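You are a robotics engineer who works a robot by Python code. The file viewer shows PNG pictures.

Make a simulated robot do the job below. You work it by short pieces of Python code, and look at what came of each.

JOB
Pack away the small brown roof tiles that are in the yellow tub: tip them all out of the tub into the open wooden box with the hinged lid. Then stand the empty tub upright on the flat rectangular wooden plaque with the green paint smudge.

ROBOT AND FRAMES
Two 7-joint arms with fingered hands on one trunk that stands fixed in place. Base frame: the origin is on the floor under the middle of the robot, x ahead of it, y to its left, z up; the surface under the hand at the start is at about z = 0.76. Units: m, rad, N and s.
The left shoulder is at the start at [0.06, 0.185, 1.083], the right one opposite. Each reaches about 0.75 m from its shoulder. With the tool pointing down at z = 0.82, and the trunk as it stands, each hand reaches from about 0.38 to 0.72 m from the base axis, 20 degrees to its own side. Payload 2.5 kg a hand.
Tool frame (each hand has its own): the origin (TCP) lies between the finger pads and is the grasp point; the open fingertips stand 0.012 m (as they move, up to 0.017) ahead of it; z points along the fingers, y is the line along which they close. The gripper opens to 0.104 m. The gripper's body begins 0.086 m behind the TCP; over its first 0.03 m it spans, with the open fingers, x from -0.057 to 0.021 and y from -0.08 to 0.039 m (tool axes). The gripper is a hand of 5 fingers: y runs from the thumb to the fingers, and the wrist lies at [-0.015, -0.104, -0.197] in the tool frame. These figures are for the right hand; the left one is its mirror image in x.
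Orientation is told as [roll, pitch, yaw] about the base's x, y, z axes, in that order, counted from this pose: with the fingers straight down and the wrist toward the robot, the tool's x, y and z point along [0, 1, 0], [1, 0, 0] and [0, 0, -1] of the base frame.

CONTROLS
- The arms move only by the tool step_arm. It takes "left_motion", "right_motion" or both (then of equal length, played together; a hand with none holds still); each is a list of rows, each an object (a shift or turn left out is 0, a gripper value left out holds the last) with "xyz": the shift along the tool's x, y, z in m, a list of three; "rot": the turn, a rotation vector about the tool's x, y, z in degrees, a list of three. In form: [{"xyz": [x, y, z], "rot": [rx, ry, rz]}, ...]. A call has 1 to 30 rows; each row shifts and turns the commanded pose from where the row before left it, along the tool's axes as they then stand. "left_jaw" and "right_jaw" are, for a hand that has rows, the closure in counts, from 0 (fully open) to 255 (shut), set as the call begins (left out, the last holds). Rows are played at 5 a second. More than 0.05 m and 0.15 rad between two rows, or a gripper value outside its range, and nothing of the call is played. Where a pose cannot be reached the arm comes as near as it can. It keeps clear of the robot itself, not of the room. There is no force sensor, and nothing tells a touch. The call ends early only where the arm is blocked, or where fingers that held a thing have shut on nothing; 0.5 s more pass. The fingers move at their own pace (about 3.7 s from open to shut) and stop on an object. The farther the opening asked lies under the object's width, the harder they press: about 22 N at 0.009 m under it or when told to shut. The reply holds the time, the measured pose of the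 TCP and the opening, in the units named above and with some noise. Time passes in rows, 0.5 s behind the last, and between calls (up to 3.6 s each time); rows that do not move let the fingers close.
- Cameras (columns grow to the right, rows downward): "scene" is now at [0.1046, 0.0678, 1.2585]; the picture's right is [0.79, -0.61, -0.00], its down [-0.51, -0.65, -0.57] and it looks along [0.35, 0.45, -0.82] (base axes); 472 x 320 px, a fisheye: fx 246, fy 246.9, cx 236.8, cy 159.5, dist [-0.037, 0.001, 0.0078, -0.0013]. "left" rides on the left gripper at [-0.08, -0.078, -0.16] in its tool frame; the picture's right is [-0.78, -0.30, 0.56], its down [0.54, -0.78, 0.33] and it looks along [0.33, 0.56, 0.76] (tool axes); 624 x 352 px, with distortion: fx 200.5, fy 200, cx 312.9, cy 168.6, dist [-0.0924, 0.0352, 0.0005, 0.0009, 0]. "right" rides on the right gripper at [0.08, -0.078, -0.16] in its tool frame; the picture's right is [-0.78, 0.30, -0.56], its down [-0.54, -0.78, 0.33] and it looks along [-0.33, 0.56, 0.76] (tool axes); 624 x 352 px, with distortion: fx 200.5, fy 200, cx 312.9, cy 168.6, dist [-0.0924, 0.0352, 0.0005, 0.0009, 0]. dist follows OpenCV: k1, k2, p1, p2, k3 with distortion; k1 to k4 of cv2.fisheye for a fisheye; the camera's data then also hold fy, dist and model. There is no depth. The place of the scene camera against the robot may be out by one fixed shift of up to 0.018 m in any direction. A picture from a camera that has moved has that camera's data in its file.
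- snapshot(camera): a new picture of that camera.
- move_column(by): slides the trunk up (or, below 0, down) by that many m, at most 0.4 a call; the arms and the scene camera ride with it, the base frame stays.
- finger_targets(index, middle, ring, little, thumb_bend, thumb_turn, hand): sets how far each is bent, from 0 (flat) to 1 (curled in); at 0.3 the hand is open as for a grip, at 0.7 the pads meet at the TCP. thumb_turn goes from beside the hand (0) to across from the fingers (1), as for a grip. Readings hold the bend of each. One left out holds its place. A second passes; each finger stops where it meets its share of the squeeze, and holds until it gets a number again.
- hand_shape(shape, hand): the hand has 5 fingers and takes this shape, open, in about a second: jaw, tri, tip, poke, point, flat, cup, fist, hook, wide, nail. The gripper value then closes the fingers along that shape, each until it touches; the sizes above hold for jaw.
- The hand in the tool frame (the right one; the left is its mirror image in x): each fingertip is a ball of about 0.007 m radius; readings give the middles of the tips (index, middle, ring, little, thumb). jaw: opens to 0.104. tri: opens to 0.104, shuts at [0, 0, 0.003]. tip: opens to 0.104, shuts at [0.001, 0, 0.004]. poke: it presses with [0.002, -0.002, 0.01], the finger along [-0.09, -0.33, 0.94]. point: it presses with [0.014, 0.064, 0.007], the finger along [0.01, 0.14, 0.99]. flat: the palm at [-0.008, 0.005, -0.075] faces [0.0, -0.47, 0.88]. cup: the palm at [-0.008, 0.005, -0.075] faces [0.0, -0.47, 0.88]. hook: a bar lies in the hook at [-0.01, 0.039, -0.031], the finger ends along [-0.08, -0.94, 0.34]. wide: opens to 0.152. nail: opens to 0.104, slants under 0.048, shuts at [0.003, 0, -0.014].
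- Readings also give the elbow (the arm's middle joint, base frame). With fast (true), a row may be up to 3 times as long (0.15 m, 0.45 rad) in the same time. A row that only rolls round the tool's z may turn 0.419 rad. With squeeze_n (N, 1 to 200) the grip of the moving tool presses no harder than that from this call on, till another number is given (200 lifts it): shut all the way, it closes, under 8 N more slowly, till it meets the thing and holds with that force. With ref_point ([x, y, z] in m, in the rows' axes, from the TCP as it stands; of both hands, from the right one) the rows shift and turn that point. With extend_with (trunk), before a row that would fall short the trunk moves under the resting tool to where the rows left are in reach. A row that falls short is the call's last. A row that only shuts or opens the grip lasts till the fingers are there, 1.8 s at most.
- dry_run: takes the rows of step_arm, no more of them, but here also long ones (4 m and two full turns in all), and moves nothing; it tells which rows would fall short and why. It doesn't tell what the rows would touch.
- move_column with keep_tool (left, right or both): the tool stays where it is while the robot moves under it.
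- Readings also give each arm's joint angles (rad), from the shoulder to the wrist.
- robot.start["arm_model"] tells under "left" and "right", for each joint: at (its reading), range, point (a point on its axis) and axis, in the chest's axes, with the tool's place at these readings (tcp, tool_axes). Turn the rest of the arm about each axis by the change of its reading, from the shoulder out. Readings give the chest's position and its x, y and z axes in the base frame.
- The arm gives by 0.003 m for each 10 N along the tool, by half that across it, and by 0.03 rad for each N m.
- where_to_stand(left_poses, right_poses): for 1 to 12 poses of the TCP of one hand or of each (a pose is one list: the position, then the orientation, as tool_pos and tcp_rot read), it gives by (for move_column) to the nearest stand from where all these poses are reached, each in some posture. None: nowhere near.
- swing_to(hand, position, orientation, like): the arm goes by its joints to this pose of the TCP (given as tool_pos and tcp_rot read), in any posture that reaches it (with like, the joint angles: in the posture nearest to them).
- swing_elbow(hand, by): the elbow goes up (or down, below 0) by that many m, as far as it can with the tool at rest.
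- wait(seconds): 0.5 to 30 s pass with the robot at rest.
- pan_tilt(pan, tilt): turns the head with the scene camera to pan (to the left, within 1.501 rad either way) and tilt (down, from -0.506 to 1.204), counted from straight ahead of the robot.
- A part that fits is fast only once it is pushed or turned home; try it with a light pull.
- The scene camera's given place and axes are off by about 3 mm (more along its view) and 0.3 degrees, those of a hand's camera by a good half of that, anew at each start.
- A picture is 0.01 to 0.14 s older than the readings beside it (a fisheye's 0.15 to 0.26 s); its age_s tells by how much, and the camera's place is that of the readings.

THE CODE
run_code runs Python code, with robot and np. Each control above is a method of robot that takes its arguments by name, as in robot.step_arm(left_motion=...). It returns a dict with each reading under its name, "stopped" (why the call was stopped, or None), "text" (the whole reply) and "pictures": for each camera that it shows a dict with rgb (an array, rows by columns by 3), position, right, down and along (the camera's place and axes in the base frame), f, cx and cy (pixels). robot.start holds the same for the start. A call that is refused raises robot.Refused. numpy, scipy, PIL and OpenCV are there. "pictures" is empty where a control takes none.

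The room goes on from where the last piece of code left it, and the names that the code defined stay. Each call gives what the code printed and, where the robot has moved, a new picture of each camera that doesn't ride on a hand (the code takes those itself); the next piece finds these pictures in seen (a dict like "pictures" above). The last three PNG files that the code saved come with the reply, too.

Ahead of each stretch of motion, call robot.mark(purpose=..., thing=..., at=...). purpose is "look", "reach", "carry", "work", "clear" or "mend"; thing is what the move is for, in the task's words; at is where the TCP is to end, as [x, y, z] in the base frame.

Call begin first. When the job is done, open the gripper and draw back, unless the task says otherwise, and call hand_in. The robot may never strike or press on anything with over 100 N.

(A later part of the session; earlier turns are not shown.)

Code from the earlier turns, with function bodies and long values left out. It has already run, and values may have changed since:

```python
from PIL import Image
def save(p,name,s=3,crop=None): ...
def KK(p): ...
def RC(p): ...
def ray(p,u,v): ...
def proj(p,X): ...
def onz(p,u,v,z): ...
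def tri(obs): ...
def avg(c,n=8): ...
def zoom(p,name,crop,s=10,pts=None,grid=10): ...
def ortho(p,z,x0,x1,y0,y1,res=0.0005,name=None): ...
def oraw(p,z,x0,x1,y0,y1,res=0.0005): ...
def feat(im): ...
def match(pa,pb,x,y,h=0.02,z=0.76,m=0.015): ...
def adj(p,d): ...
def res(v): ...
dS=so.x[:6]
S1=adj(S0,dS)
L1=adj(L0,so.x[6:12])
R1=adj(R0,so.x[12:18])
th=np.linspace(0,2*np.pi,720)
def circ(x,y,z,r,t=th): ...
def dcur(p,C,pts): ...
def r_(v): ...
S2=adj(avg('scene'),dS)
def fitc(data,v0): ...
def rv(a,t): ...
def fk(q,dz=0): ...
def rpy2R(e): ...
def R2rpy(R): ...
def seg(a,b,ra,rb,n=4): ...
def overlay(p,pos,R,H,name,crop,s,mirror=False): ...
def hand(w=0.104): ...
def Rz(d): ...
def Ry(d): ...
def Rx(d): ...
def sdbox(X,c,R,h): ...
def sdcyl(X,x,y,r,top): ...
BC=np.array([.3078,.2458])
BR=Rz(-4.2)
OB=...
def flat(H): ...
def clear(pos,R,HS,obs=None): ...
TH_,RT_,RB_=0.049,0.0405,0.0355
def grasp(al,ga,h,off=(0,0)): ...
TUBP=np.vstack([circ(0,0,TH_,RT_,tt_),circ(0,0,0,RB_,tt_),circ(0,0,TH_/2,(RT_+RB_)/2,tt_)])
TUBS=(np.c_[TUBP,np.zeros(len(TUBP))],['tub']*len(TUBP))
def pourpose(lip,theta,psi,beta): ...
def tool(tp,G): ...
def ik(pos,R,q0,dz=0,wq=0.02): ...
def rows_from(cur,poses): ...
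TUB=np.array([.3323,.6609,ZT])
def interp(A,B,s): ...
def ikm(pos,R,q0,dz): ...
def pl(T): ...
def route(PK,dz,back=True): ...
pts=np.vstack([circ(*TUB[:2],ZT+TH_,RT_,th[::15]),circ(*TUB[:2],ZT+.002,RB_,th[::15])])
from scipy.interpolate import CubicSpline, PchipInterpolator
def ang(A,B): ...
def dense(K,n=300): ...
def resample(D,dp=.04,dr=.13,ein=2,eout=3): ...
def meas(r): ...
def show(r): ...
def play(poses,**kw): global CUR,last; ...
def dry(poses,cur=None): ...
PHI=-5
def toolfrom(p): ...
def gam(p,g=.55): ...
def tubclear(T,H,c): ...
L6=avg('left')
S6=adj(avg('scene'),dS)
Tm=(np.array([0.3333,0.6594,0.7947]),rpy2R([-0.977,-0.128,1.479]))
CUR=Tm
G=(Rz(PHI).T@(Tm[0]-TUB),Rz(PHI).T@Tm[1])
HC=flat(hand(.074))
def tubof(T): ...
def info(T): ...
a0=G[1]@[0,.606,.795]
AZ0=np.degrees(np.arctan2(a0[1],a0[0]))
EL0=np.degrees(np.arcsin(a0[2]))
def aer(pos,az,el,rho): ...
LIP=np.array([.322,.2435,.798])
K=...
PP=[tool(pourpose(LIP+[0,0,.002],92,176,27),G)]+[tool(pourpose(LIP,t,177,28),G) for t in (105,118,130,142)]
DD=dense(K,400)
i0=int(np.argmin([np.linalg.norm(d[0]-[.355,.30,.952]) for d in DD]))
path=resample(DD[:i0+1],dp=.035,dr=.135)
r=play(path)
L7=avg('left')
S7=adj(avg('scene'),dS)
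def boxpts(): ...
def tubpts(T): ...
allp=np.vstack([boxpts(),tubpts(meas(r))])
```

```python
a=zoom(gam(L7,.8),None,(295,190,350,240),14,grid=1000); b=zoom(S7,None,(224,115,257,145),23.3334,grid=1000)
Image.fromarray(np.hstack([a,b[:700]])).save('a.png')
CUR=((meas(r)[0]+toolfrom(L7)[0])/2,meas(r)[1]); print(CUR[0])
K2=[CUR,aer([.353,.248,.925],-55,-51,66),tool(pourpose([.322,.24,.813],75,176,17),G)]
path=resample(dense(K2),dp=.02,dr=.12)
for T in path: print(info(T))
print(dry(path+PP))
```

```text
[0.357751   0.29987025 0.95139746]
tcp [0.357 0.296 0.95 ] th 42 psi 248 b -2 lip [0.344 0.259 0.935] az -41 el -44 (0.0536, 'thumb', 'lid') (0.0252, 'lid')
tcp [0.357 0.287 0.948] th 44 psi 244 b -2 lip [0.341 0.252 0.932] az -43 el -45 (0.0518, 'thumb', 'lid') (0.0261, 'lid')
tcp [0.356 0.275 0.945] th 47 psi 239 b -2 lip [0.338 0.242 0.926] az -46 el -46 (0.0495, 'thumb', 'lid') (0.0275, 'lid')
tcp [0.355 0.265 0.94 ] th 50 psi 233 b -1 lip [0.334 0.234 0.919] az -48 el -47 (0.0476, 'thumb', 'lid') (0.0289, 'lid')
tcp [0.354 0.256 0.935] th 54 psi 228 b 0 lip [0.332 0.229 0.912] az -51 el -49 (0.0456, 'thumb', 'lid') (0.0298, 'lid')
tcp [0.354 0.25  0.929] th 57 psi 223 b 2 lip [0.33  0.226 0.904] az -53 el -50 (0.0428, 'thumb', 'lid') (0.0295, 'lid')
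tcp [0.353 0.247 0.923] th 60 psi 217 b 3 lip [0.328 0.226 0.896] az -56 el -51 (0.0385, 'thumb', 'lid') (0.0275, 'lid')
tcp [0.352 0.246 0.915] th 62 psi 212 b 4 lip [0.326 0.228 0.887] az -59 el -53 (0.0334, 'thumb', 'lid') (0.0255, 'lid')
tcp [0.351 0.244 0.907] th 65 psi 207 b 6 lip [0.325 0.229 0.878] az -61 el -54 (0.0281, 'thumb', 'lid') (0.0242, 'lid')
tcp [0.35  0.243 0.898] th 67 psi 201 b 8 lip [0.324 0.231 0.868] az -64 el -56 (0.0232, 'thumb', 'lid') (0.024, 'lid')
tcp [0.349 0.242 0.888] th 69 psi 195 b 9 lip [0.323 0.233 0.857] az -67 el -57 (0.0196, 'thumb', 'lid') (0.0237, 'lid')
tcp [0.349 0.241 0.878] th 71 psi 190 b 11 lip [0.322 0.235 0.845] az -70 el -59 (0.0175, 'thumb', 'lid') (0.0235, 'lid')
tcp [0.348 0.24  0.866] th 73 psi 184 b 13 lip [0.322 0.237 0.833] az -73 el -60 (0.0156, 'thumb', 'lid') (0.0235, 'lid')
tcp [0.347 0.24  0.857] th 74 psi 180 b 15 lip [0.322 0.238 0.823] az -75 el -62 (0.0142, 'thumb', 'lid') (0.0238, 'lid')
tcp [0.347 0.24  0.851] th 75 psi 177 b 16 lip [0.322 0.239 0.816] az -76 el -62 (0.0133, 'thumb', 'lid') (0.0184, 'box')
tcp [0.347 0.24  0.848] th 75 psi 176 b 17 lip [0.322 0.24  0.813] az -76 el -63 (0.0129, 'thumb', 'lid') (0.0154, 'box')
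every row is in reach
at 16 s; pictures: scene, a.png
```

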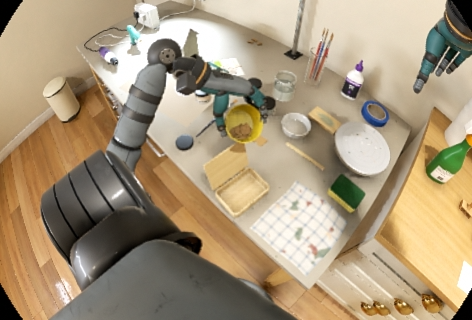

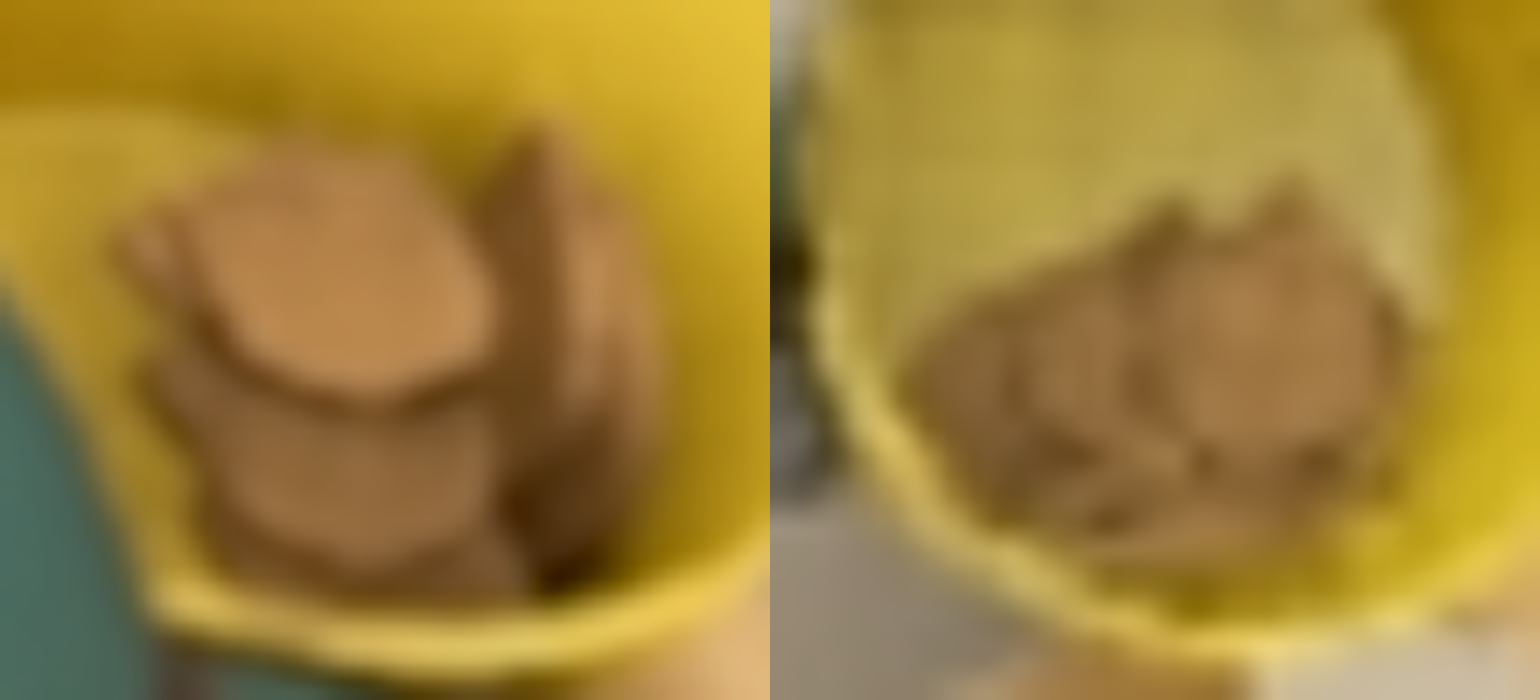

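```python
K2=[CUR,aer([.353,.247,.922],-58,-48,54),tool(pourpose([.319,.238,.817],67,184,16),G)]
path=resample(dense(K2),dp=.02,dr=.115)
for T in path[::2]+path[-1:]: print(info(T))
d=dry(path+PP); print(d)
cl=min(min(clear(*T,HC)[0],clear(*tubof(T),TUBS)[0]) for T in path); print(cl)
if d.startswith('every') and cl>.011:
    robot.mark(purpose="carry",thing="yellow tub to the open wooden box",at=path[-1][0].tolist())
    r=play(path)
    robot.snapshot(camera='left'); L8=avg('left'); S8=adj(avg('scene'),dS)
    allp=np.vstack([boxpts(),tubpts(meas(r))]); print(info(meas(r)))
    zoom(gam(L8,.8),'a.png',(200,90,450,320),5,allp,grid=20); zoom(S8,'b.png',(170,90,320,230),6,allp)
```

```text
tcp [0.357 0.294 0.95 ] th 41 psi 248 b -2 lip [0.344 0.257 0.935] az -42 el -44 (0.0527, 'thumb', 'lid') (0.0249, 'lid')
tcp [0.355 0.268 0.939] th 45 psi 238 b -2 lip [0.336 0.235 0.922] az -48 el -45 (0.0463, 'thumb', 'lid') (0.0279, 'lid')
tcp [0.353 0.248 0.925] th 49 psi 227 b -0 lip [0.329 0.221 0.905] az -56 el -47 (0.0414, 'thumb', 'lid') (0.0293, 'lid')
tcp [0.352 0.245 0.91 ] th 54 psi 216 b 2 lip [0.324 0.223 0.886] az -64 el -50 (0.0296, 'thumb', 'lid') (0.0231, 'lid')
tcp [0.35  0.243 0.893] th 59 psi 206 b 6 lip [0.321 0.227 0.866] az -70 el -54 (0.0202, 'thumb', 'lid') (0.0207, 'lid')
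tcp [0.349 0.242 0.874] th 63 psi 196 b 10 lip [0.32  0.232 0.845] az -76 el -58 (0.0148, 'thumb', 'lid') (0.0186, 'lid')
tcp [0.348 0.242 0.856] th 66 psi 188 b 14 lip [0.319 0.236 0.826] az -82 el -62 (0.0109, 'thumb', 'lid') (0.0169, 'lid')
tcp [0.348 0.242 0.848] th 67 psi 184 b 16 lip [0.319 0.238 0.817] az -84 el -63 (0.0095, 'thumb', 'lid') (0.0125, 'box')
tcp [0.348 0.242 0.848] th 67 psi 184 b 16 lip [0.319 0.238 0.817] az -84 el -63 (0.0095, 'thumb', 'lid') (0.0125, 'box')
every row is in reach
0.0095
at 16 s; pictures: scene
```

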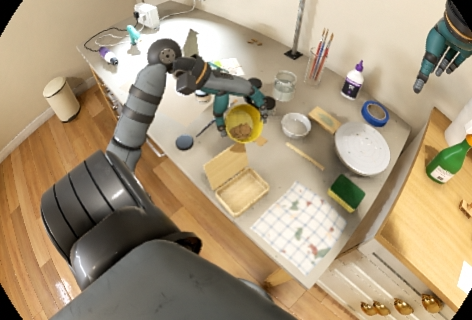

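```python
K2=[CUR,aer([.353,.245,.922],-58,-48,55),tool(pourpose([.319,.2355,.817],68,183,17),G)]
path=resample(dense(K2),dp=.02,dr=.115)
d=dry(path+PP); print(d)
cl=min(min(clear(*T,HC)[0],clear(*tubof(T),TUBS)[0]) for T in path); print(cl)
if d.startswith('every') and cl>.011:
    robot.mark(purpose="carry",thing="yellow tub to the open wooden box",at=path[-1][0].tolist())
    r=play(path)
    robot.snapshot(camera='left'); L8=avg('left'); S8=adj(avg('scene'),dS)
    allp=np.vstack([boxpts(),tubpts(meas(r))]); print(info(meas(r)))
    zoom(gam(L8,.8),'a.png',(200,90,450,320),5,allp,grid=20); zoom(S8,'b.png',(170,90,320,230),6,allp)
```

```text
every row is in reach
0.013
stopped None
time: 19.9
left_tool_pos: [0.3462, 0.2397, 0.8484]
left_tcp_rot: [0.159, 0.23, -1.754]
left_width: 0.0737
left_shape: jaw
left_bend: [0.41, 0.43, 0.46, 0.46, 0.42, 0.99]
left_fingertips: [[-0.0055, 0.0439, 0.0038], [0.0115, 0.0431, 0.0044], [0.0268, 0.0386, -0.0001], [0.0422, 0.0391, -0.0104], [0.0, -0.0432, 0.004]]
left_joint angles: [0.141, 0.792, -0.096, 2.005, 1.253, -1.698, -1.335]
left_elbow: [0.1059, 0.375, 0.9882]
left joints allow a turn about the tool's z of: [3.316, -1.92]
trunk travel left (down, up): [-0.728, 0.122]
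chest position: [0.0037, 0.0027, 1.1736]
err [-0.0013  0.001   0.    ] [0.21 0.2  0.13]
tcp [0.346 0.24  0.848] th 68 psi 183 b 17 lip [0.318 0.236 0.817] az -83 el -64 (0.0122, 'thumb', 'lid') (0.0133, 'box')
at 20 s; pictures: scene, a.png, b.png
```

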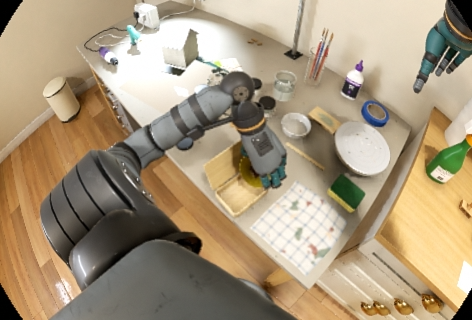

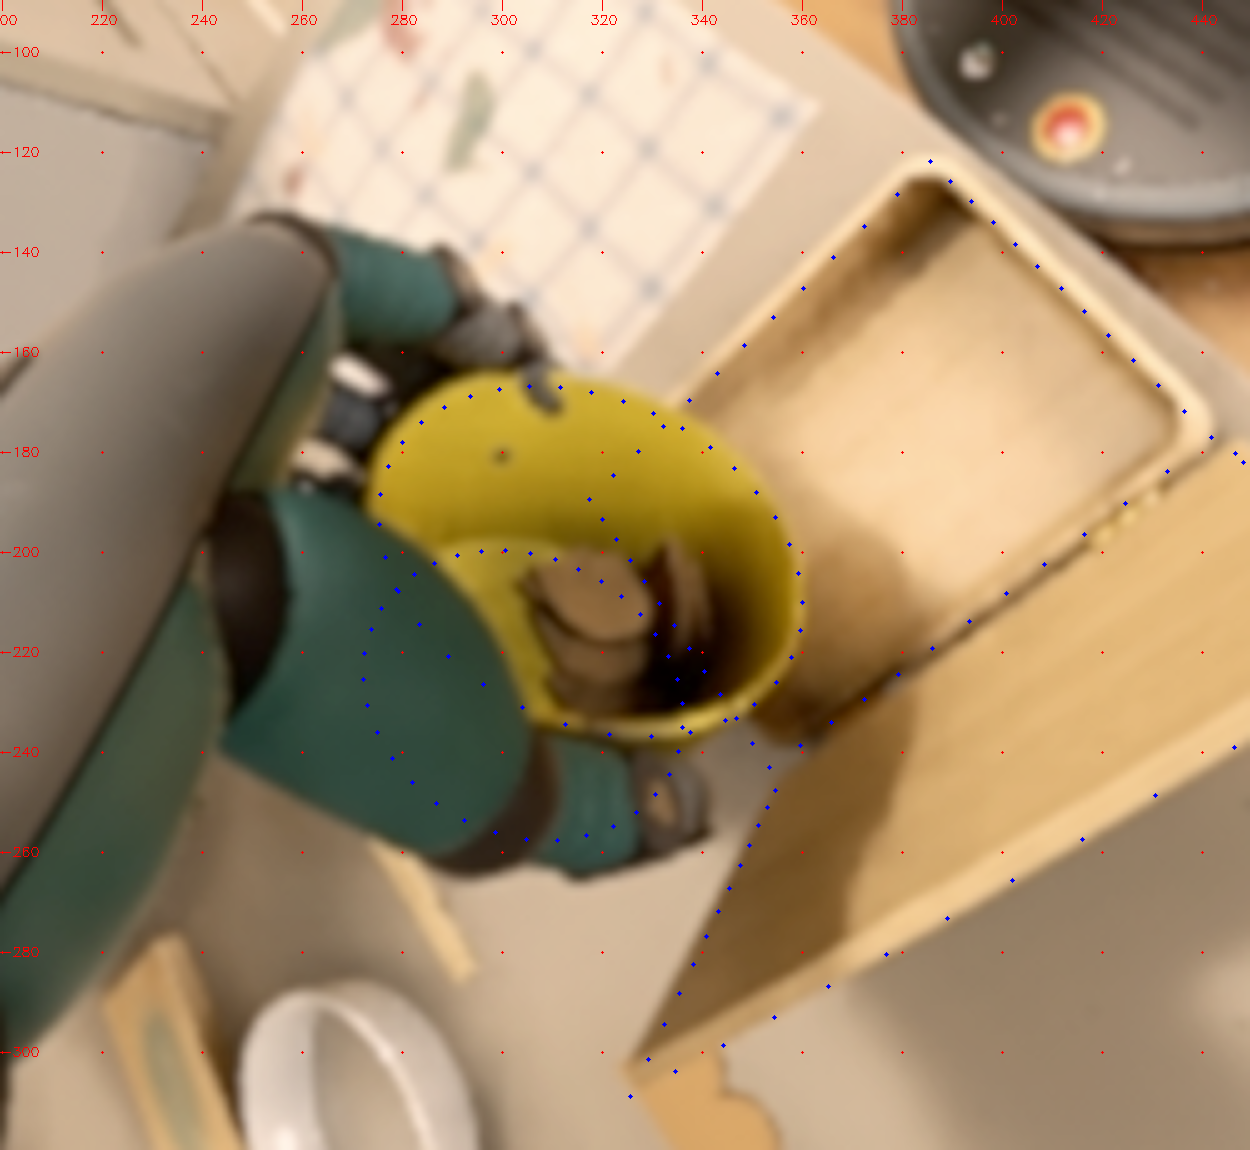

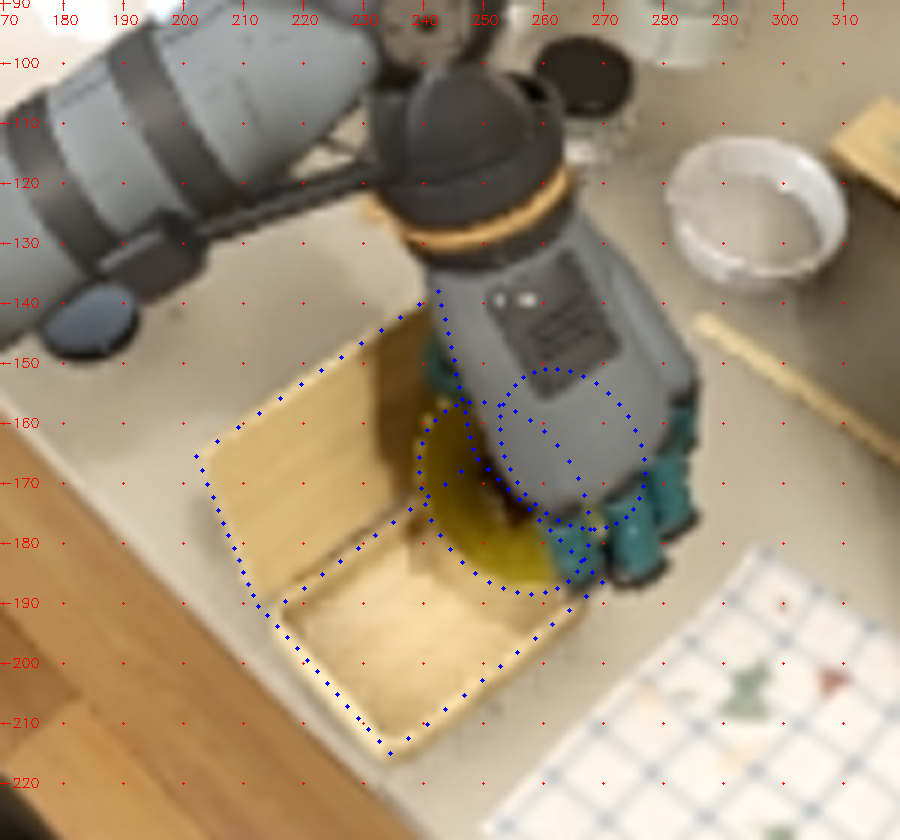

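```python
CUR=(meas(r)[0],meas(r)[1])
ths=[68,80,92,105,120,135,145]
PV=np.array([[.318,.236,.817,183,17],[.319,.2395,.807,180,22.5],[.32,.242,.7995,178,26],[.321,.2425,.797,178,26],[.323,.2425,.797,178,26],[.326,.242,.798,179,26],[.328,.241,.80,180,26]])
pf=PchipInterpolator(ths,PV)
def PT(t): v=pf(t); return tool(pourpose(v[:3],t,v[3],v[4]),G)
tl=[70,74,78.5,83,87.5,92,96,99.5,103,106,109,112,115,118,121,124,127,130,132.5,134,135]
path=[PT(t) for t in tl]
for T in path[::2]: print(info(T))
print(max(ang(a[1],b[1]) for a,b in zip([CUR]+path,path)))
d=dry(path+[PT(140),PT(145)]); print(d)
cl=min(clear(*T,HC)[0] for T in path); print(cl)
if d.startswith('every') and cl>.0115:
    robot.mark(purpose="work",thing="tip the small brown roof tiles from the yellow tub into the open wooden box",at=path[-1][0].tolist())
    r=play(path)
    robot.snapshot(camera='left'); L9=avg('left'); S9=adj(avg('scene'),dS)
    allp=np.vstack([boxpts(),tubpts(meas(r))]); print(info(meas(r)))
    zoom(gam(L9,.8),'a.png',(200,60,500,320),4,allp,grid=20); zoom(S9,'b.png',(170,110,320,250),6)
```

```text
tcp [0.346 0.24  0.848] th 70 psi 182 b 18 lip [0.318 0.237 0.815] az -80 el -65 (0.0127, 'thumb', 'lid') (0.0131, 'box')
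tcp [0.341 0.241 0.844] th 78 psi 180 b 22 lip [0.319 0.239 0.808] az -62 el -66 (0.013, 'thumb', 'lid') (0.0132, 'box')
tcp [0.336 0.243 0.841] th 88 psi 178 b 25 lip [0.32  0.241 0.802] az -45 el -63 (0.0131, 'thumb', 'lid') (0.0118, 'box')
tcp [0.331 0.244 0.84 ] th 96 psi 178 b 26 lip [0.32  0.242 0.798] az -35 el -57 (0.013, 'thumb', 'lid') (0.0085, 'box')
tcp [0.326 0.244 0.839] th 103 psi 178 b 26 lip [0.321 0.242 0.797] az -30 el -51 (0.013, 'thumb', 'lid') (0.0072, 'box')
tcp [0.322 0.244 0.84 ] th 109 psi 178 b 26 lip [0.321 0.242 0.797] az -27 el -46 (0.0133, 'thumb', 'lid') (0.0071, 'box')
tcp [0.319 0.244 0.84 ] th 115 psi 178 b 26 lip [0.322 0.242 0.797] az -25 el -40 (0.0134, 'thumb', 'lid') (0.0071, 'box')
tcp [0.315 0.245 0.839] th 121 psi 178 b 26 lip [0.323 0.242 0.797] az -23 el -35 (0.0134, 'thumb', 'lid') (0.0071, 'box')
tcp [0.312 0.244 0.838] th 127 psi 178 b 26 lip [0.324 0.242 0.797] az -22 el -29 (0.0134, 'thumb', 'lid') (0.0073, 'box')
tcp [0.309 0.244 0.837] th 132 psi 179 b 26 lip [0.325 0.242 0.798] az -20 el -24 (0.0135, 'thumb', 'lid') (0.0078, 'box')
tcp [0.308 0.244 0.837] th 135 psi 179 b 26 lip [0.326 0.242 0.798] az -20 el -21 (0.0136, 'thumb', 'lid') (0.0081, 'box')
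0.08896069469379604
every row is in reach
0.0127
stopped None
time: 24.5
left_tool_pos: [0.3083, 0.2446, 0.8369]
left_tcp_rot: [1.397, 0.415, -1.352]
left_width: 0.0717
left_shape: jaw
left_bend: [0.42, 0.43, 0.46, 0.46, 0.43, 0.99]
left_fingertips: [[-0.0055, 0.0439, 0.0038], [0.0106, 0.042, 0.0044], [0.0268, 0.0386, -0.0001], [0.0422, 0.0391, -0.0104], [-0.0006, -0.0446, 0.0025]]
left_joint angles: [-1.012, 0.637, 0.063, 2.22, 0.754, 0.038, -2.155]
left_elbow: [-0.1142, 0.3456, 1.0428]
left joints allow a turn about the tool's z of: [3.142, -5.236]
trunk travel left (down, up): [-0.728, 0.122]
chest position: [0.0022, 0.0015, 1.1733]
err [0.0002 0.0005 0.0001] [ 0.12  0.2  -0.28]
tcp [0.308 0.245 0.837] th 135 psi 179 b 26 lip [0.326 0.242 0.798] az -20 el -22 (0.0131, 'thumb', 'lid') (0.0081, 'box')
at 25 s; pictures: scene, a.png, b.png
```

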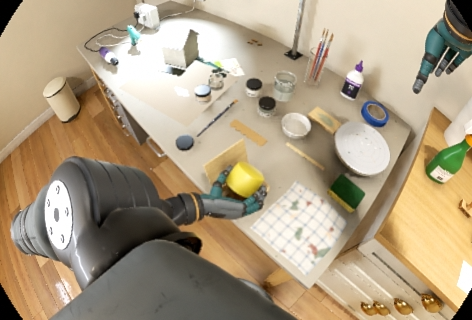

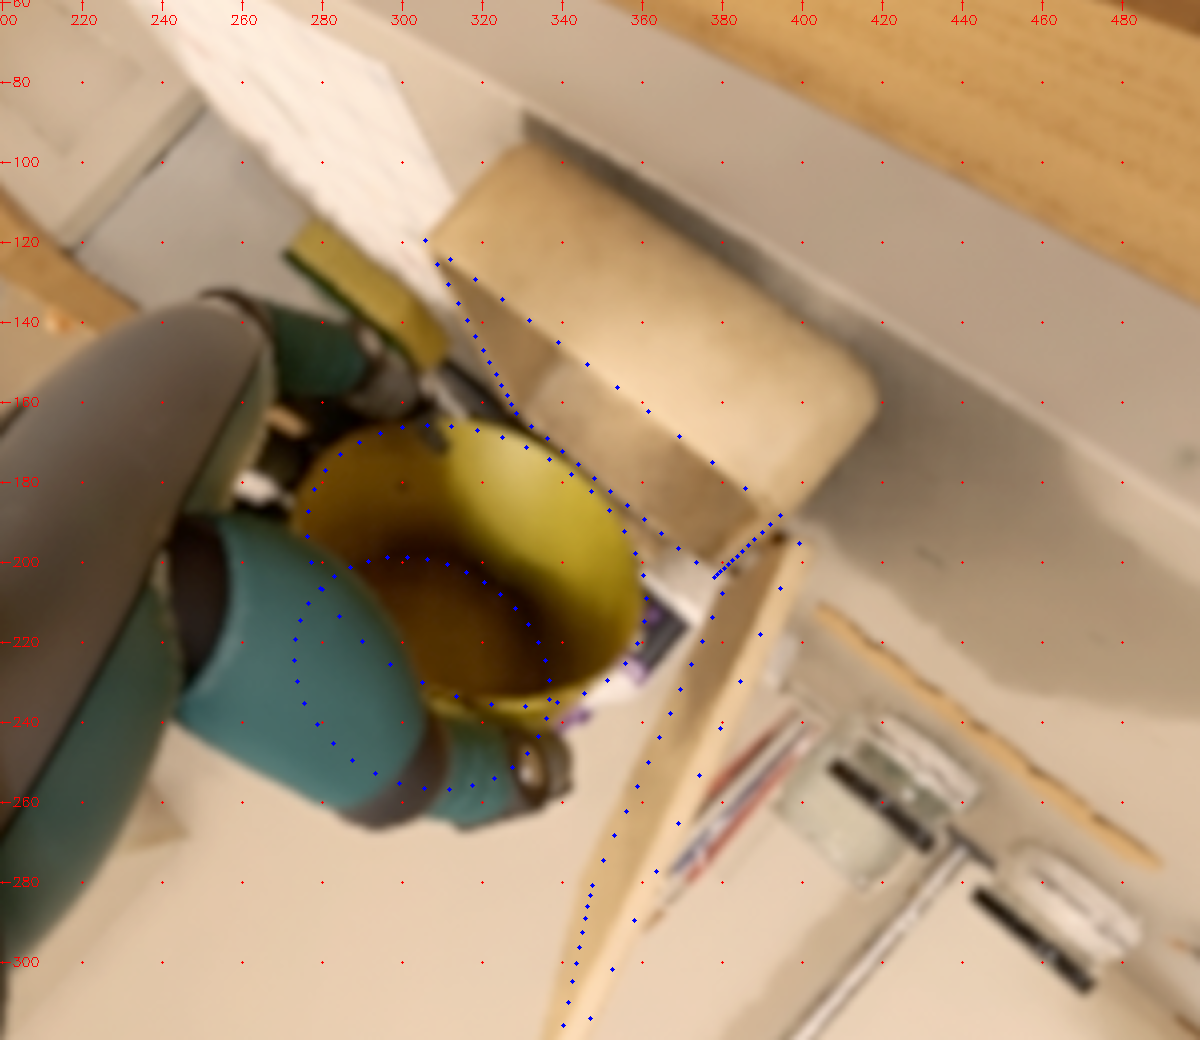

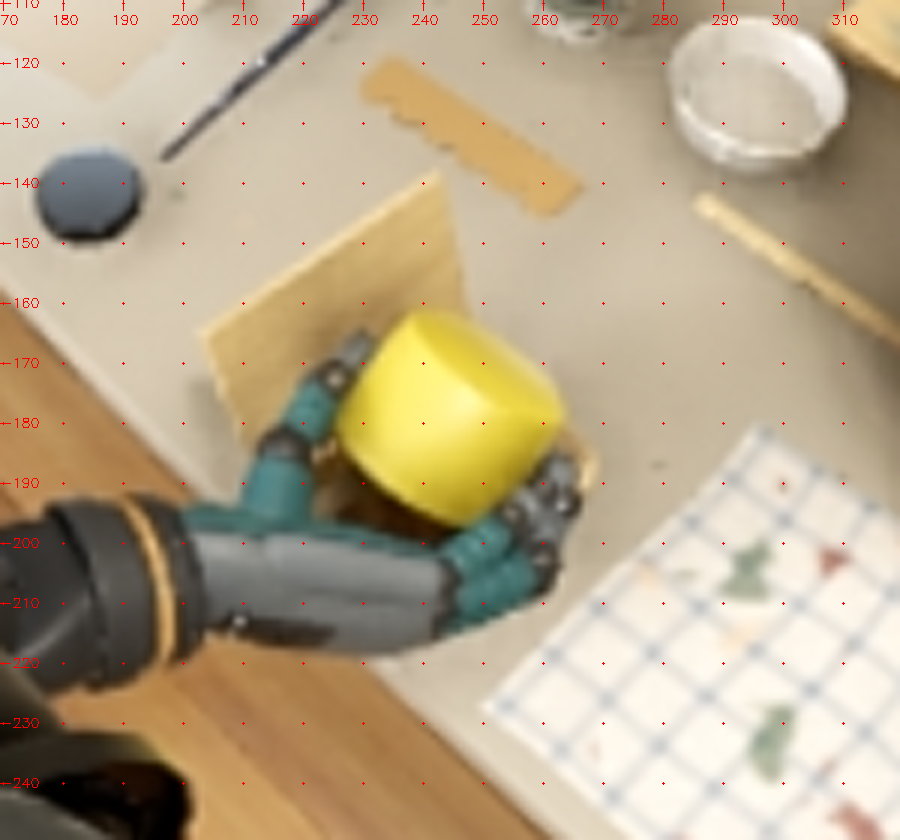

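```python
zoom(gam(L9,.45),'a.png',(265,150,375,250),9,grid=1000)
CUR=meas(r)
for rho in range(140,185,5): print(rho,round(ang(aer(CUR[0],-20,-22,rho)[1],CUR[1]),3),end='; ')
print()
PL=np.array([.6915,.243,.773]); PH2=-40
K3=[CUR,aer([.322,.238,.88],-20,-30,148),aer([.38,.228,.925],-17,-33,110),aer([.50,.232,.935],-8,-28,52),tool((PL+[-.05,0,.095],Rz(PH2-2)@Rx(6)),G),tool((PL+[-.005,0,.05],Rz(PH2)),G)]
path=resample(dense(K3),dp=.035,dr=.14)
for T in path: print(info(T))
print(len(path),dry(path+[tool((PL,Rz(PH2)),G)]))
```

```text
140 0.453; 145 0.366; 150 0.278; 155 0.191; 160 0.104; 165 0.017; 170 0.071; 175 0.158; 180 0.245; 
tcp [0.31  0.244 0.844] th 133 psi 181 b 24 lip [0.326 0.242 0.804] az -20 el -23 (0.0153, 'thumb', 'lid') (0.0142, 'box')
tcp [0.313 0.242 0.856] th 129 psi 186 b 20 lip [0.326 0.242 0.816] az -20 el -25 (0.0194, 'thumb', 'lid') (0.0223, 'lid')
tcp [0.319 0.239 0.873] th 123 psi 192 b 15 lip [0.328 0.239 0.832] az -20 el -29 (0.0248, 'thumb', 'lid') (0.0311, 'lid')
tcp [0.326 0.237 0.886] th 117 psi 198 b 10 lip [0.331 0.237 0.844] az -20 el -31 (0.0294, 'thumb', 'lid') (0.0347, 'lid')
tcp [0.336 0.234 0.898] th 112 psi 204 b 6 lip [0.338 0.233 0.856] az -20 el -32 (0.0351, 'thumb', 'lid') (0.037, 'lid')
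tcp [0.348 0.231 0.909] th 107 psi 210 b 2 lip [0.346 0.229 0.867] az -20 el -33 (0.0412, 'thumb', 'lid') (0.0398, 'lid')
tcp [0.36  0.229 0.917] th 102 psi 216 b -2 lip [0.356 0.225 0.876] az -19 el -33 (0.0465, 'thumb', 'lid') (0.0428, 'lid')
tcp [0.373 0.228 0.923] th 97 psi 221 b -6 lip [0.366 0.221 0.883] az -18 el -33 (0.0503, 'thumb', 'lid') (0.0457, 'lid')
tcp [0.386 0.228 0.926] th 92 psi 227 b -9 lip [0.377 0.217 0.886] az -16 el -33 (0.0521, 'thumb', 'lid') (0.0481, 'lid')
tcp [0.399 0.228 0.928] th 86 psi 232 b -11 lip [0.39  0.214 0.89 ] az -15 el -33 (0.054, 'thumb', 'lid') (0.0515, 'lid')
tcp [0.414 0.229 0.93 ] th 80 psi 237 b -13 lip [0.403 0.21  0.894] az -14 el -33 (0.0572, 'thumb', 'lid') (0.0569, 'lid')
tcp [0.429 0.229 0.932] th 75 psi 242 b -15 lip [0.418 0.207 0.898] az -12 el -33 (0.0628, 'thumb', 'lid') (0.0638, 'lid')
tcp [0.444 0.23  0.933] th 69 psi 246 b -17 lip [0.434 0.204 0.902] az -11 el -33 (0.0708, 'thumb', 'lid') (0.0723, 'lid')
tcp [0.46  0.23  0.934] th 63 psi 250 b -19 lip [0.45  0.201 0.906] az -10 el -32 (0.0809, 'thumb', 'lid') (0.0824, 'lid')
tcp [0.476 0.231 0.935] th 57 psi 254 b -22 lip [0.467 0.198 0.91 ] az -9 el -31 (0.0918, 'thumb', 'lid') (0.0932, 'lid')
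tcp [0.491 0.232 0.935] th 51 psi 257 b -24 lip [0.484 0.196 0.914] az -9 el -29 (0.1022, 'thumb', 'lid') (0.105, 'lid')
tcp [0.507 0.232 0.935] th 45 psi 259 b -28 lip [0.5   0.195 0.918] az -8 el -27 (0.1133, 'thumb', 'lid') (0.1056, 'bowl')
tcp [0.522 0.233 0.934] th 39 psi 260 b -32 lip [0.515 0.194 0.921] az -6 el -25 (0.113, 'wrist', 'lid') (0.1025, 'bowl')
tcp [0.537 0.234 0.932] th 33 psi 260 b -37 lip [0.53  0.193 0.924] az -5 el -22 (0.1046, 'wrist', 'lid') (0.0998, 'bowl')
tcp [0.553 0.234 0.929] th 27 psi 258 b -44 lip [0.544 0.194 0.925] az -3 el -20 (0.0968, 'wrist', 'lid') (0.0974, 'bowl')
tcp [0.57  0.235 0.925] th 21 psi 255 b -52 lip [0.559 0.195 0.925] az -1 el -17 (0.0892, 'wrist', 'lid') (0.0946, 'bowl')
tcp [0.591 0.236 0.919] th 15 psi 248 b -64 lip [0.575 0.198 0.923] az 1 el -16 (0.0823, 'wrist', 'lid') (0.0851, 'tt')
tcp [0.619 0.238 0.909] th 9 psi 236 b -80 lip [0.596 0.204 0.918] az 3 el -16 (0.0792, 'wrist', 'lid') (0.0727, 'tt')
tcp [0.65  0.239 0.895] th 4 psi 226 b -93 lip [0.622 0.211 0.906] az 4 el -18 (0.0733, 'little', 'glass') (0.0585, 'tt')
tcp [0.669 0.24  0.876] th 2 psi 226 b -94 lip [0.64  0.213 0.89 ] az 5 el -20 (0.0585, 'little', 'glass') (0.0443, 'tt')
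tcp [0.68  0.241 0.863] th 1 psi 228 b -92 lip [0.653 0.213 0.878] az 5 el -21 (0.0481, 'thumb', 'tt') (0.0372, 'tt')
tcp [0.686 0.241 0.857] th 0 psi 281 b -40 lip [0.693 0.203 0.872] az 5 el -21 (0.0432, 'thumb', 'tt') (0.0349, 'tt')
27 left hand would fall short: row 4, 5, 6, 7, 8, 9, 10 (row 4: joint 4 at its end (1 is at the shoulder); short by 0.006 m and 0.052 rad; another posture of the arm reaches the last pose; with extend_with the robot looks for a place from which the rows are in reach)
at 25 s; pictures: scene, a.png
```

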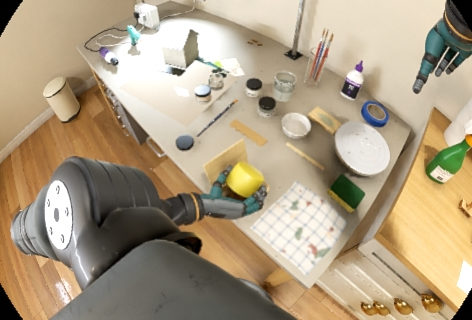

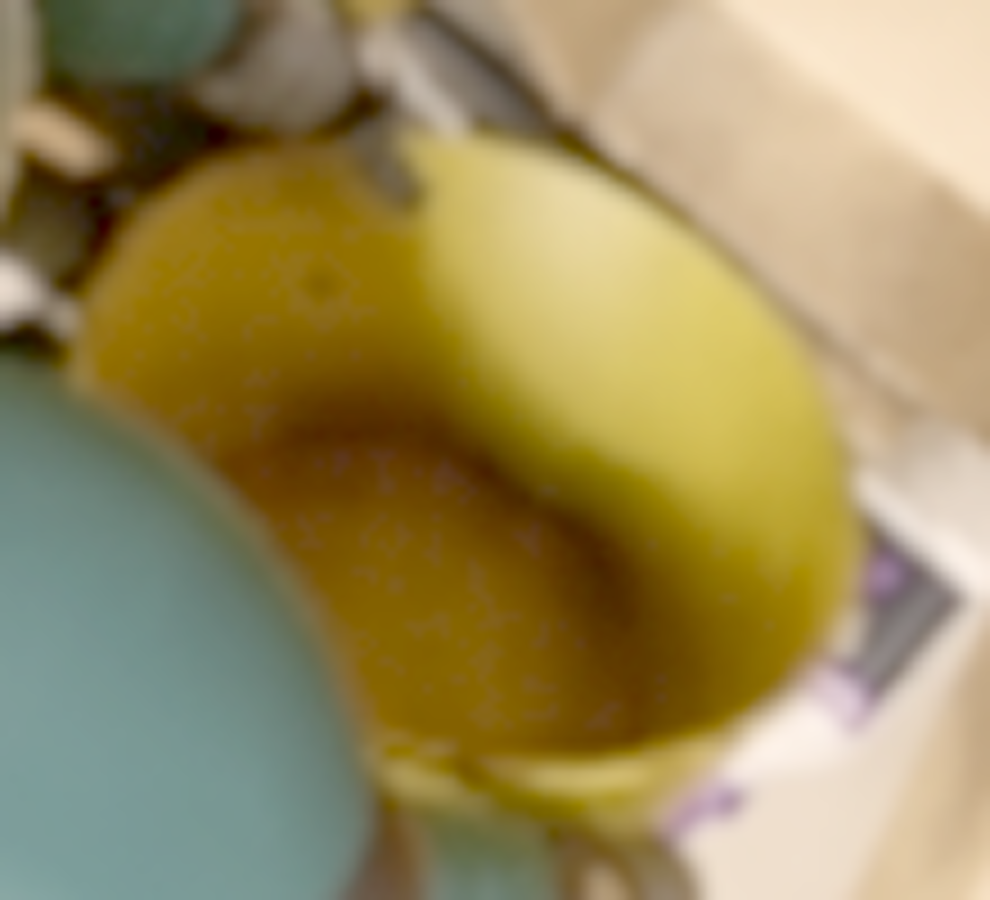

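```python
END=[tool((PL+[-.05,0,.088],Rz(PH2-2)@Rx(5)),G),tool((PL+[-.004,0,.048],Rz(PH2)),G)]
cands={}
for n,ks in {'a':[aer([.33,.235,.862],-23,-25,152),aer([.40,.222,.885],-22,-28,122),aer([.51,.228,.905],-10,-28,62)],
 'b':[aer([.335,.233,.858],-25,-27,150),aer([.41,.22,.875],-25,-32,118),aer([.52,.228,.90],-12,-30,58)],
 'c':[aer([.335,.235,.865],-22,-22,155),aer([.41,.222,.895],-18,-24,122),aer([.52,.228,.912],-8,-26,60)]}.items():
    path=resample(dense([CUR]+ks+END),dp=.035,dr=.14); cands[n]=path
    print(n,len(path),dry(path+[tool((PL,Rz(PH2)),G)]))
    print([(int(c[0]*1000),c[1][:3],c[2][:3]) for c in [min(clear(*T,HC),clear(*tubof(T),TUBS)) for T in path]])
    q=np.array(r['left_joint angles']); out=[]
    for T in path:
        q,ep,m=ikm(*T,q,.09); pp=fk(q,.09)[2]; X=np.linspace(pp[3],pp[5],10); out.append((round(q[3],2),round(float(OB['lid'](X).min()-.045),3)))
    print(np.array(out).max(0)[0],np.array(out).min(0)[1],q.round(2))
```

```text
a 27 every row is in reach
[(13, 'tub', 'box'), (20, 'thu', 'lid'), (24, 'thu', 'lid'), (28, 'thu', 'lid'), (32, 'thu', 'lid'), (35, 'thu', 'lid'), (39, 'thu', 'lid'), (45, 'thu', 'lid'), (51, 'thu', 'lid'), (58, 'thu', 'lid'), (66, 'thu', 'lid'), (74, 'thu', 'lid'), (83, 'thu', 'lid'), (81, 'tub', 'bow'), (77, 'tub', 'bow'), (74, 'tub', 'bow'), (72, 'tub', 'bow'), (71, 'tub', 'bow'), (71, 'tub', 'bow'), (71, 'tub', 'bow'), (71, 'wri', 'lid'), (67, 'wri', 'lid'), (63, 'tub', 'tt'), (55, 'tub', 'tt'), (42, 'tub', 'tt'), (36, 'tub', 'tt'), (34, 'tub', 'tt')]
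2.39 0.048 [ 0.62  0.11  0.14  0.91  0.28 -0.36  0.79]
b 27 every row is in reach
[(11, 'tub', 'box'), (19, 'tub', 'box'), (23, 'thu', 'lid'), (26, 'thu', 'lid'), (29, 'thu', 'lid'), (33, 'thu', 'lid'), (39, 'thu', 'lid'), (45, 'thu', 'lid'), (52, 'thu', 'lid'), (59, 'thu', 'lid'), (68, 'thu', 'lid'), (76, 'thu', 'lid'), (77, 'tub', 'bow'), (74, 'tub', 'bow'), (71, 'tub', 'bow'), (68, 'tub', 'bow'), (67, 'tub', 'bow'), (66, 'tub', 'bow'), (67, 'tub', 'bow'), (68, 'tub', 'bow'), (69, 'tub', 'bow'), (67, 'wri', 'lid'), (62, 'tub', 'tt'), (55, 'tub', 'tt'), (42, 'tub', 'tt'), (36, 'tub', 'tt'), (34, 'tub', 'tt')]
2.36 0.048 [ 0.62  0.11  0.14  0.91  0.28 -0.36  0.79]
c 27 every row is in reach
[(16, 'tub', 'box'), (22, 'thu', 'lid'), (27, 'thu', 'lid'), (31, 'thu', 'lid'), (34, 'thu', 'lid'), (38, 'thu', 'lid'), (44, 'thu', 'lid'), (50, 'thu', 'lid'), (56, 'thu', 'lid'), (64, 'thu', 'lid'), (72, 'thu', 'lid'), (80, 'thu', 'lid'), (89, 'tub', 'bow'), (85, 'tub', 'bow'), (82, 'tub', 'bow'), (79, 'tub', 'bow'), (77, 'tub', 'bow'), (77, 'tub', 'bow'), (76, 'tub', 'bow'), (76, 'tub', 'bow'), (75, 'wri', 'lid'), (71, 'tub', 'tt'), (64, 'tub', 'tt'), (54, 'tub', 'tt'), (41, 'tub', 'tt'), (35, 'tub', 'tt'), (34, 'tub', 'tt')]
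2.37 0.048 [ 0.62  0.11  0.14  0.91  0.28 -0.36  0.79]
at 25 s; pictures: scene
```

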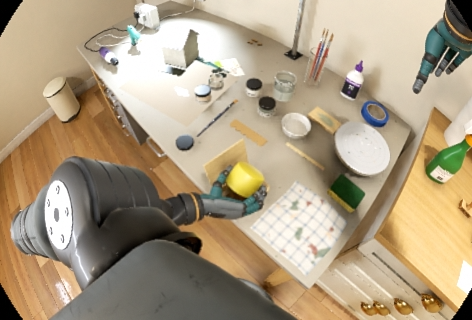

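```python
robot.mark(purpose="carry",thing="empty yellow tub to the wooden plaque with the green paint smudge",at=tool((PL,Rz(PH2)),G)[0].tolist())
r=play(cands['a'])
robot.snapshot(camera='left'); L10=avg('left'); S10=adj(avg('scene'),dS); R10=avg('right')
plq=np.array([[.6915+.03*a,.2375+.055*b,.773] for a in np.linspace(-1,1,7) for b in np.linspace(-1,1,11) if abs(a)==1 or abs(b)==1])
allp=np.vstack([plq,tubpts(meas(r)),circ(.665,.077,.808,.1,th[::12]),circ(.586,.287,.789,.048,th[::20])]); print(info(meas(r)))
zoom(gam(L10,.8),'a.png',(200,90,480,340),4,allp,grid=20); zoom(S10,'b.png',(190,70,370,230),6); zoom(R10,'c.png',(100,80,290,240),6,allp)
```

```text
stopped None
time: 30.4
left_tool_pos: [0.6861, 0.2406, 0.8558]
left_tcp_rot: [-0.984, -0.13, 0.87]
left_width: 0.0721
left_shape: jaw
left_bend: [0.42, 0.43, 0.46, 0.46, 0.43, 0.99]
left_fingertips: [[-0.0055, 0.0439, 0.0038], [0.0106, 0.042, 0.0044], [0.0268, 0.0386, -0.0001], [0.0422, 0.0391, -0.0104], [-0.0006, -0.0446, 0.0025]]
left_joint angles: [0.578, 0.141, 0.072, 0.983, 0.234, -0.37, 0.922]
left_elbow: [0.2234, 0.2233, 0.9592]
left joints allow a turn about the tool's z of: [0.698, -1.222]
trunk travel left (down, up): [-0.728, 0.122]
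chest position: [0.0065, 0.0023, 1.1723]
err [-0.0014 -0.0006  0.0006] [-0.17 -0.38  0.06]
tcp [0.686 0.241 0.856] th 0 psi 156 b -164 lip [0.649 0.259 0.87 ] az 5 el -21 (0.0416, 'thumb', 'tt') (0.0337, 'tt')
at 30 s; pictures: scene, a.png, b.png, c.png
```

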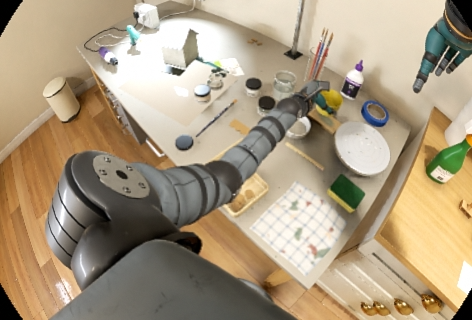

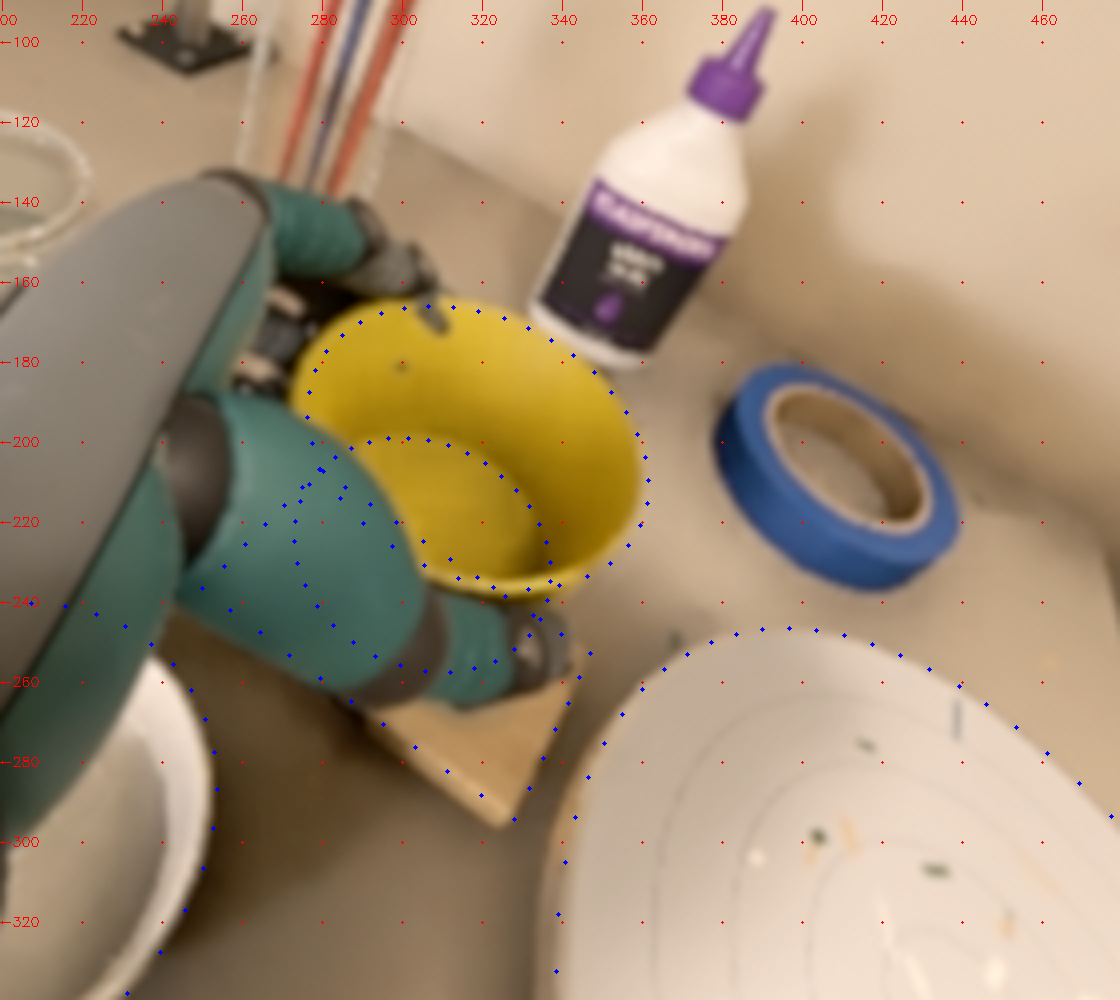

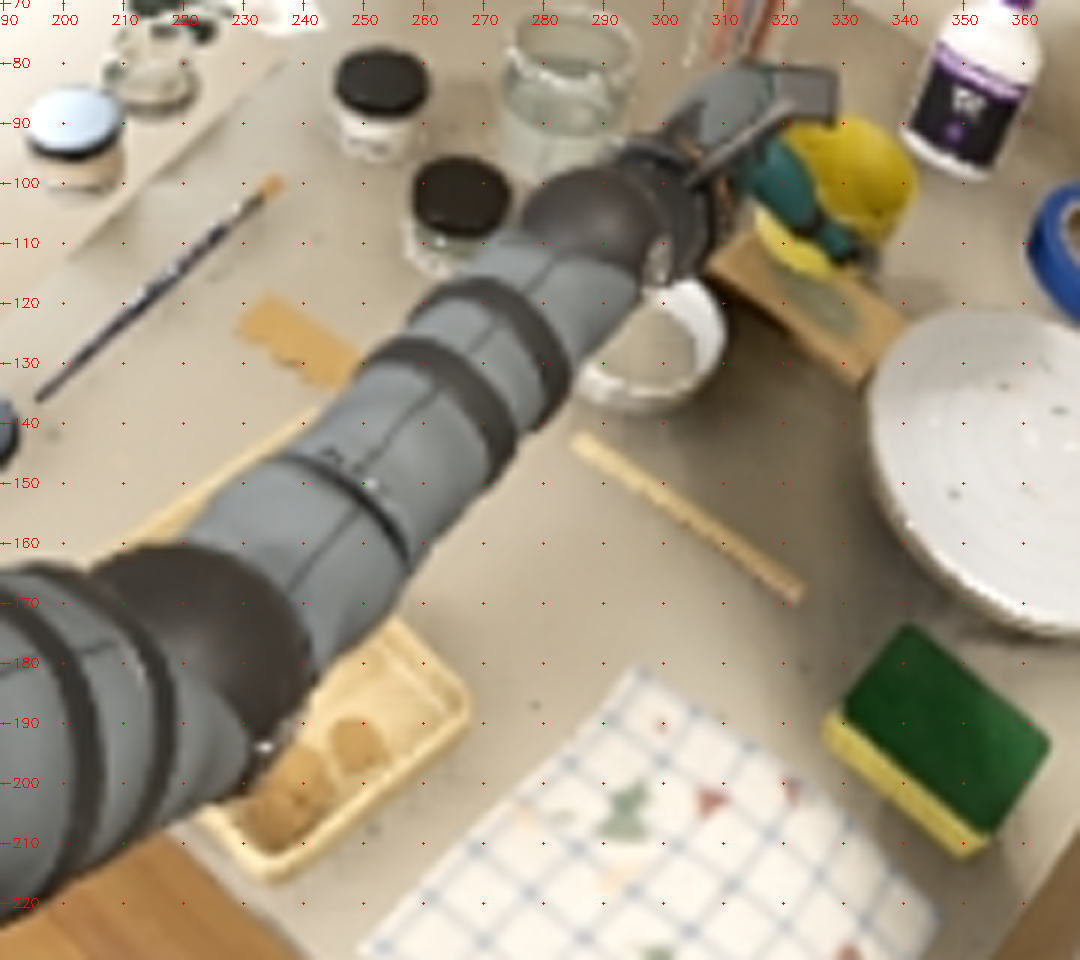

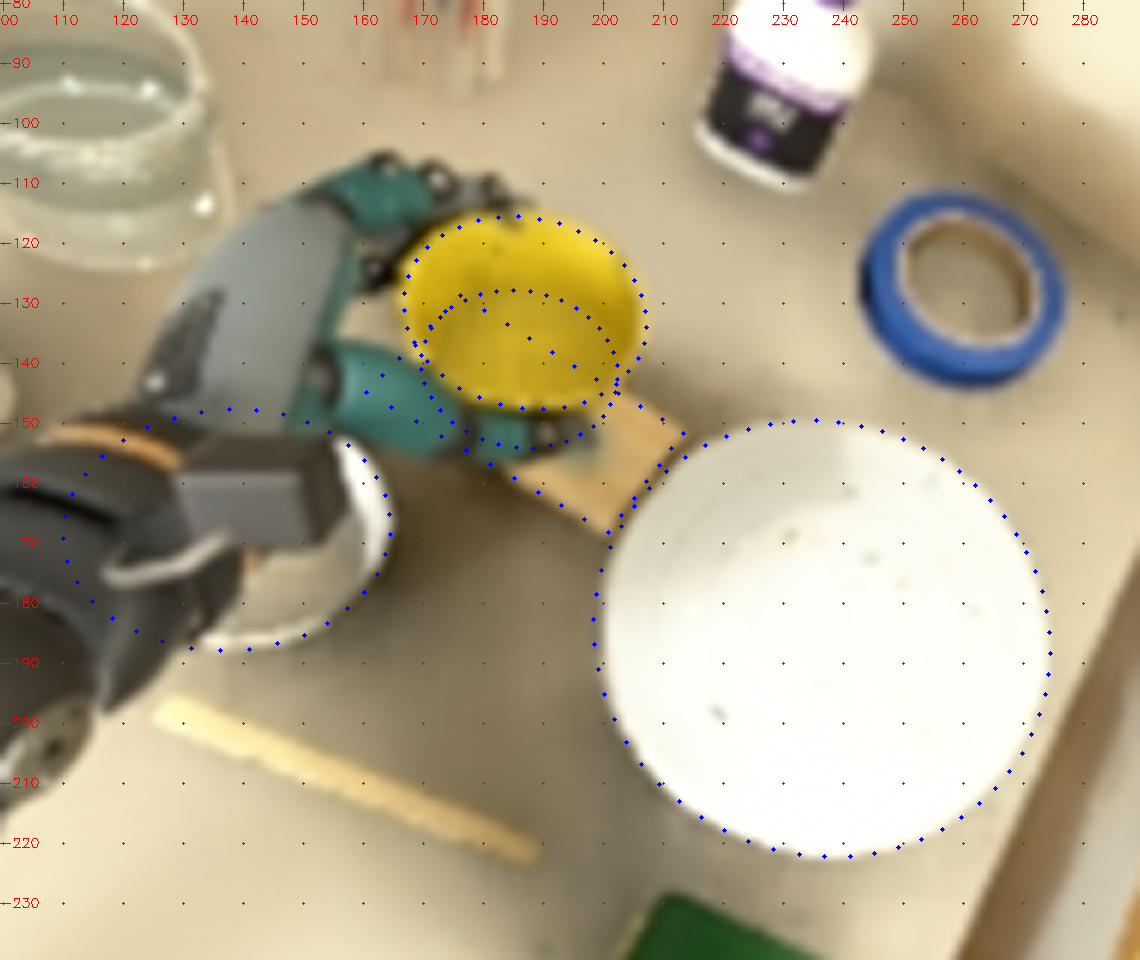

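```python
a=zoom(gam(L10,.7),None,(285,245,355,310),10,grid=10); b=zoom(gam(L8,.7),None,(205,265,275,330),10,grid=10); c=zoom(gam(L7,.7),None,(265,105,335,170),10,grid=10)
Image.fromarray(np.hstack([a,b,c])).save('a.png')
print(tri([(L10,324.7,296.3),(R1,205.3,155.3),(S2,351,249),(L1,394,86.5),(R10,200.5,169.5),(S10,332.5,133)]))
print(tri([(L10,404,298.5),(R1,240.7,156.5),(S2,376.5,246.7),(L1,407.5,55)]))
print('table spot',tri([(L10,444,214.3),(S2,414,225),(R10,286,132)]))
ims=[np.hstack([ortho(gam(p,.8),z,0.64,0.75,0.16,0.31,0.0005) for p in (S1,L1,R1,L8,L10)]) for z in (.769,.773,.777)]
Image.fromarray(np.vstack(ims)).save('b.png')
```

```text
(array([0.6582, 0.1836, 0.7744]), [array([ 1.8, -0.1]), array([-0.4,  0.4]), array([-0.2,  0.5]), array([0. , 0.2]), array([-0.7, -0.7]), array([ 0.5, -0.2])])
(array([0.6881, 0.1168, 0.808 ]), [array([0.3, 0.1]), array([ 0. , -0.1]), array([ 0.1, -0.2]), array([0.1, 0.4])])
table spot (array([0.9465, 0.0277, 0.7605]), [array([0.2, 0.3]), array([-0. ,  0.1]), array([-0.1, -0.2])])
at 30 s; pictures: b.png
```

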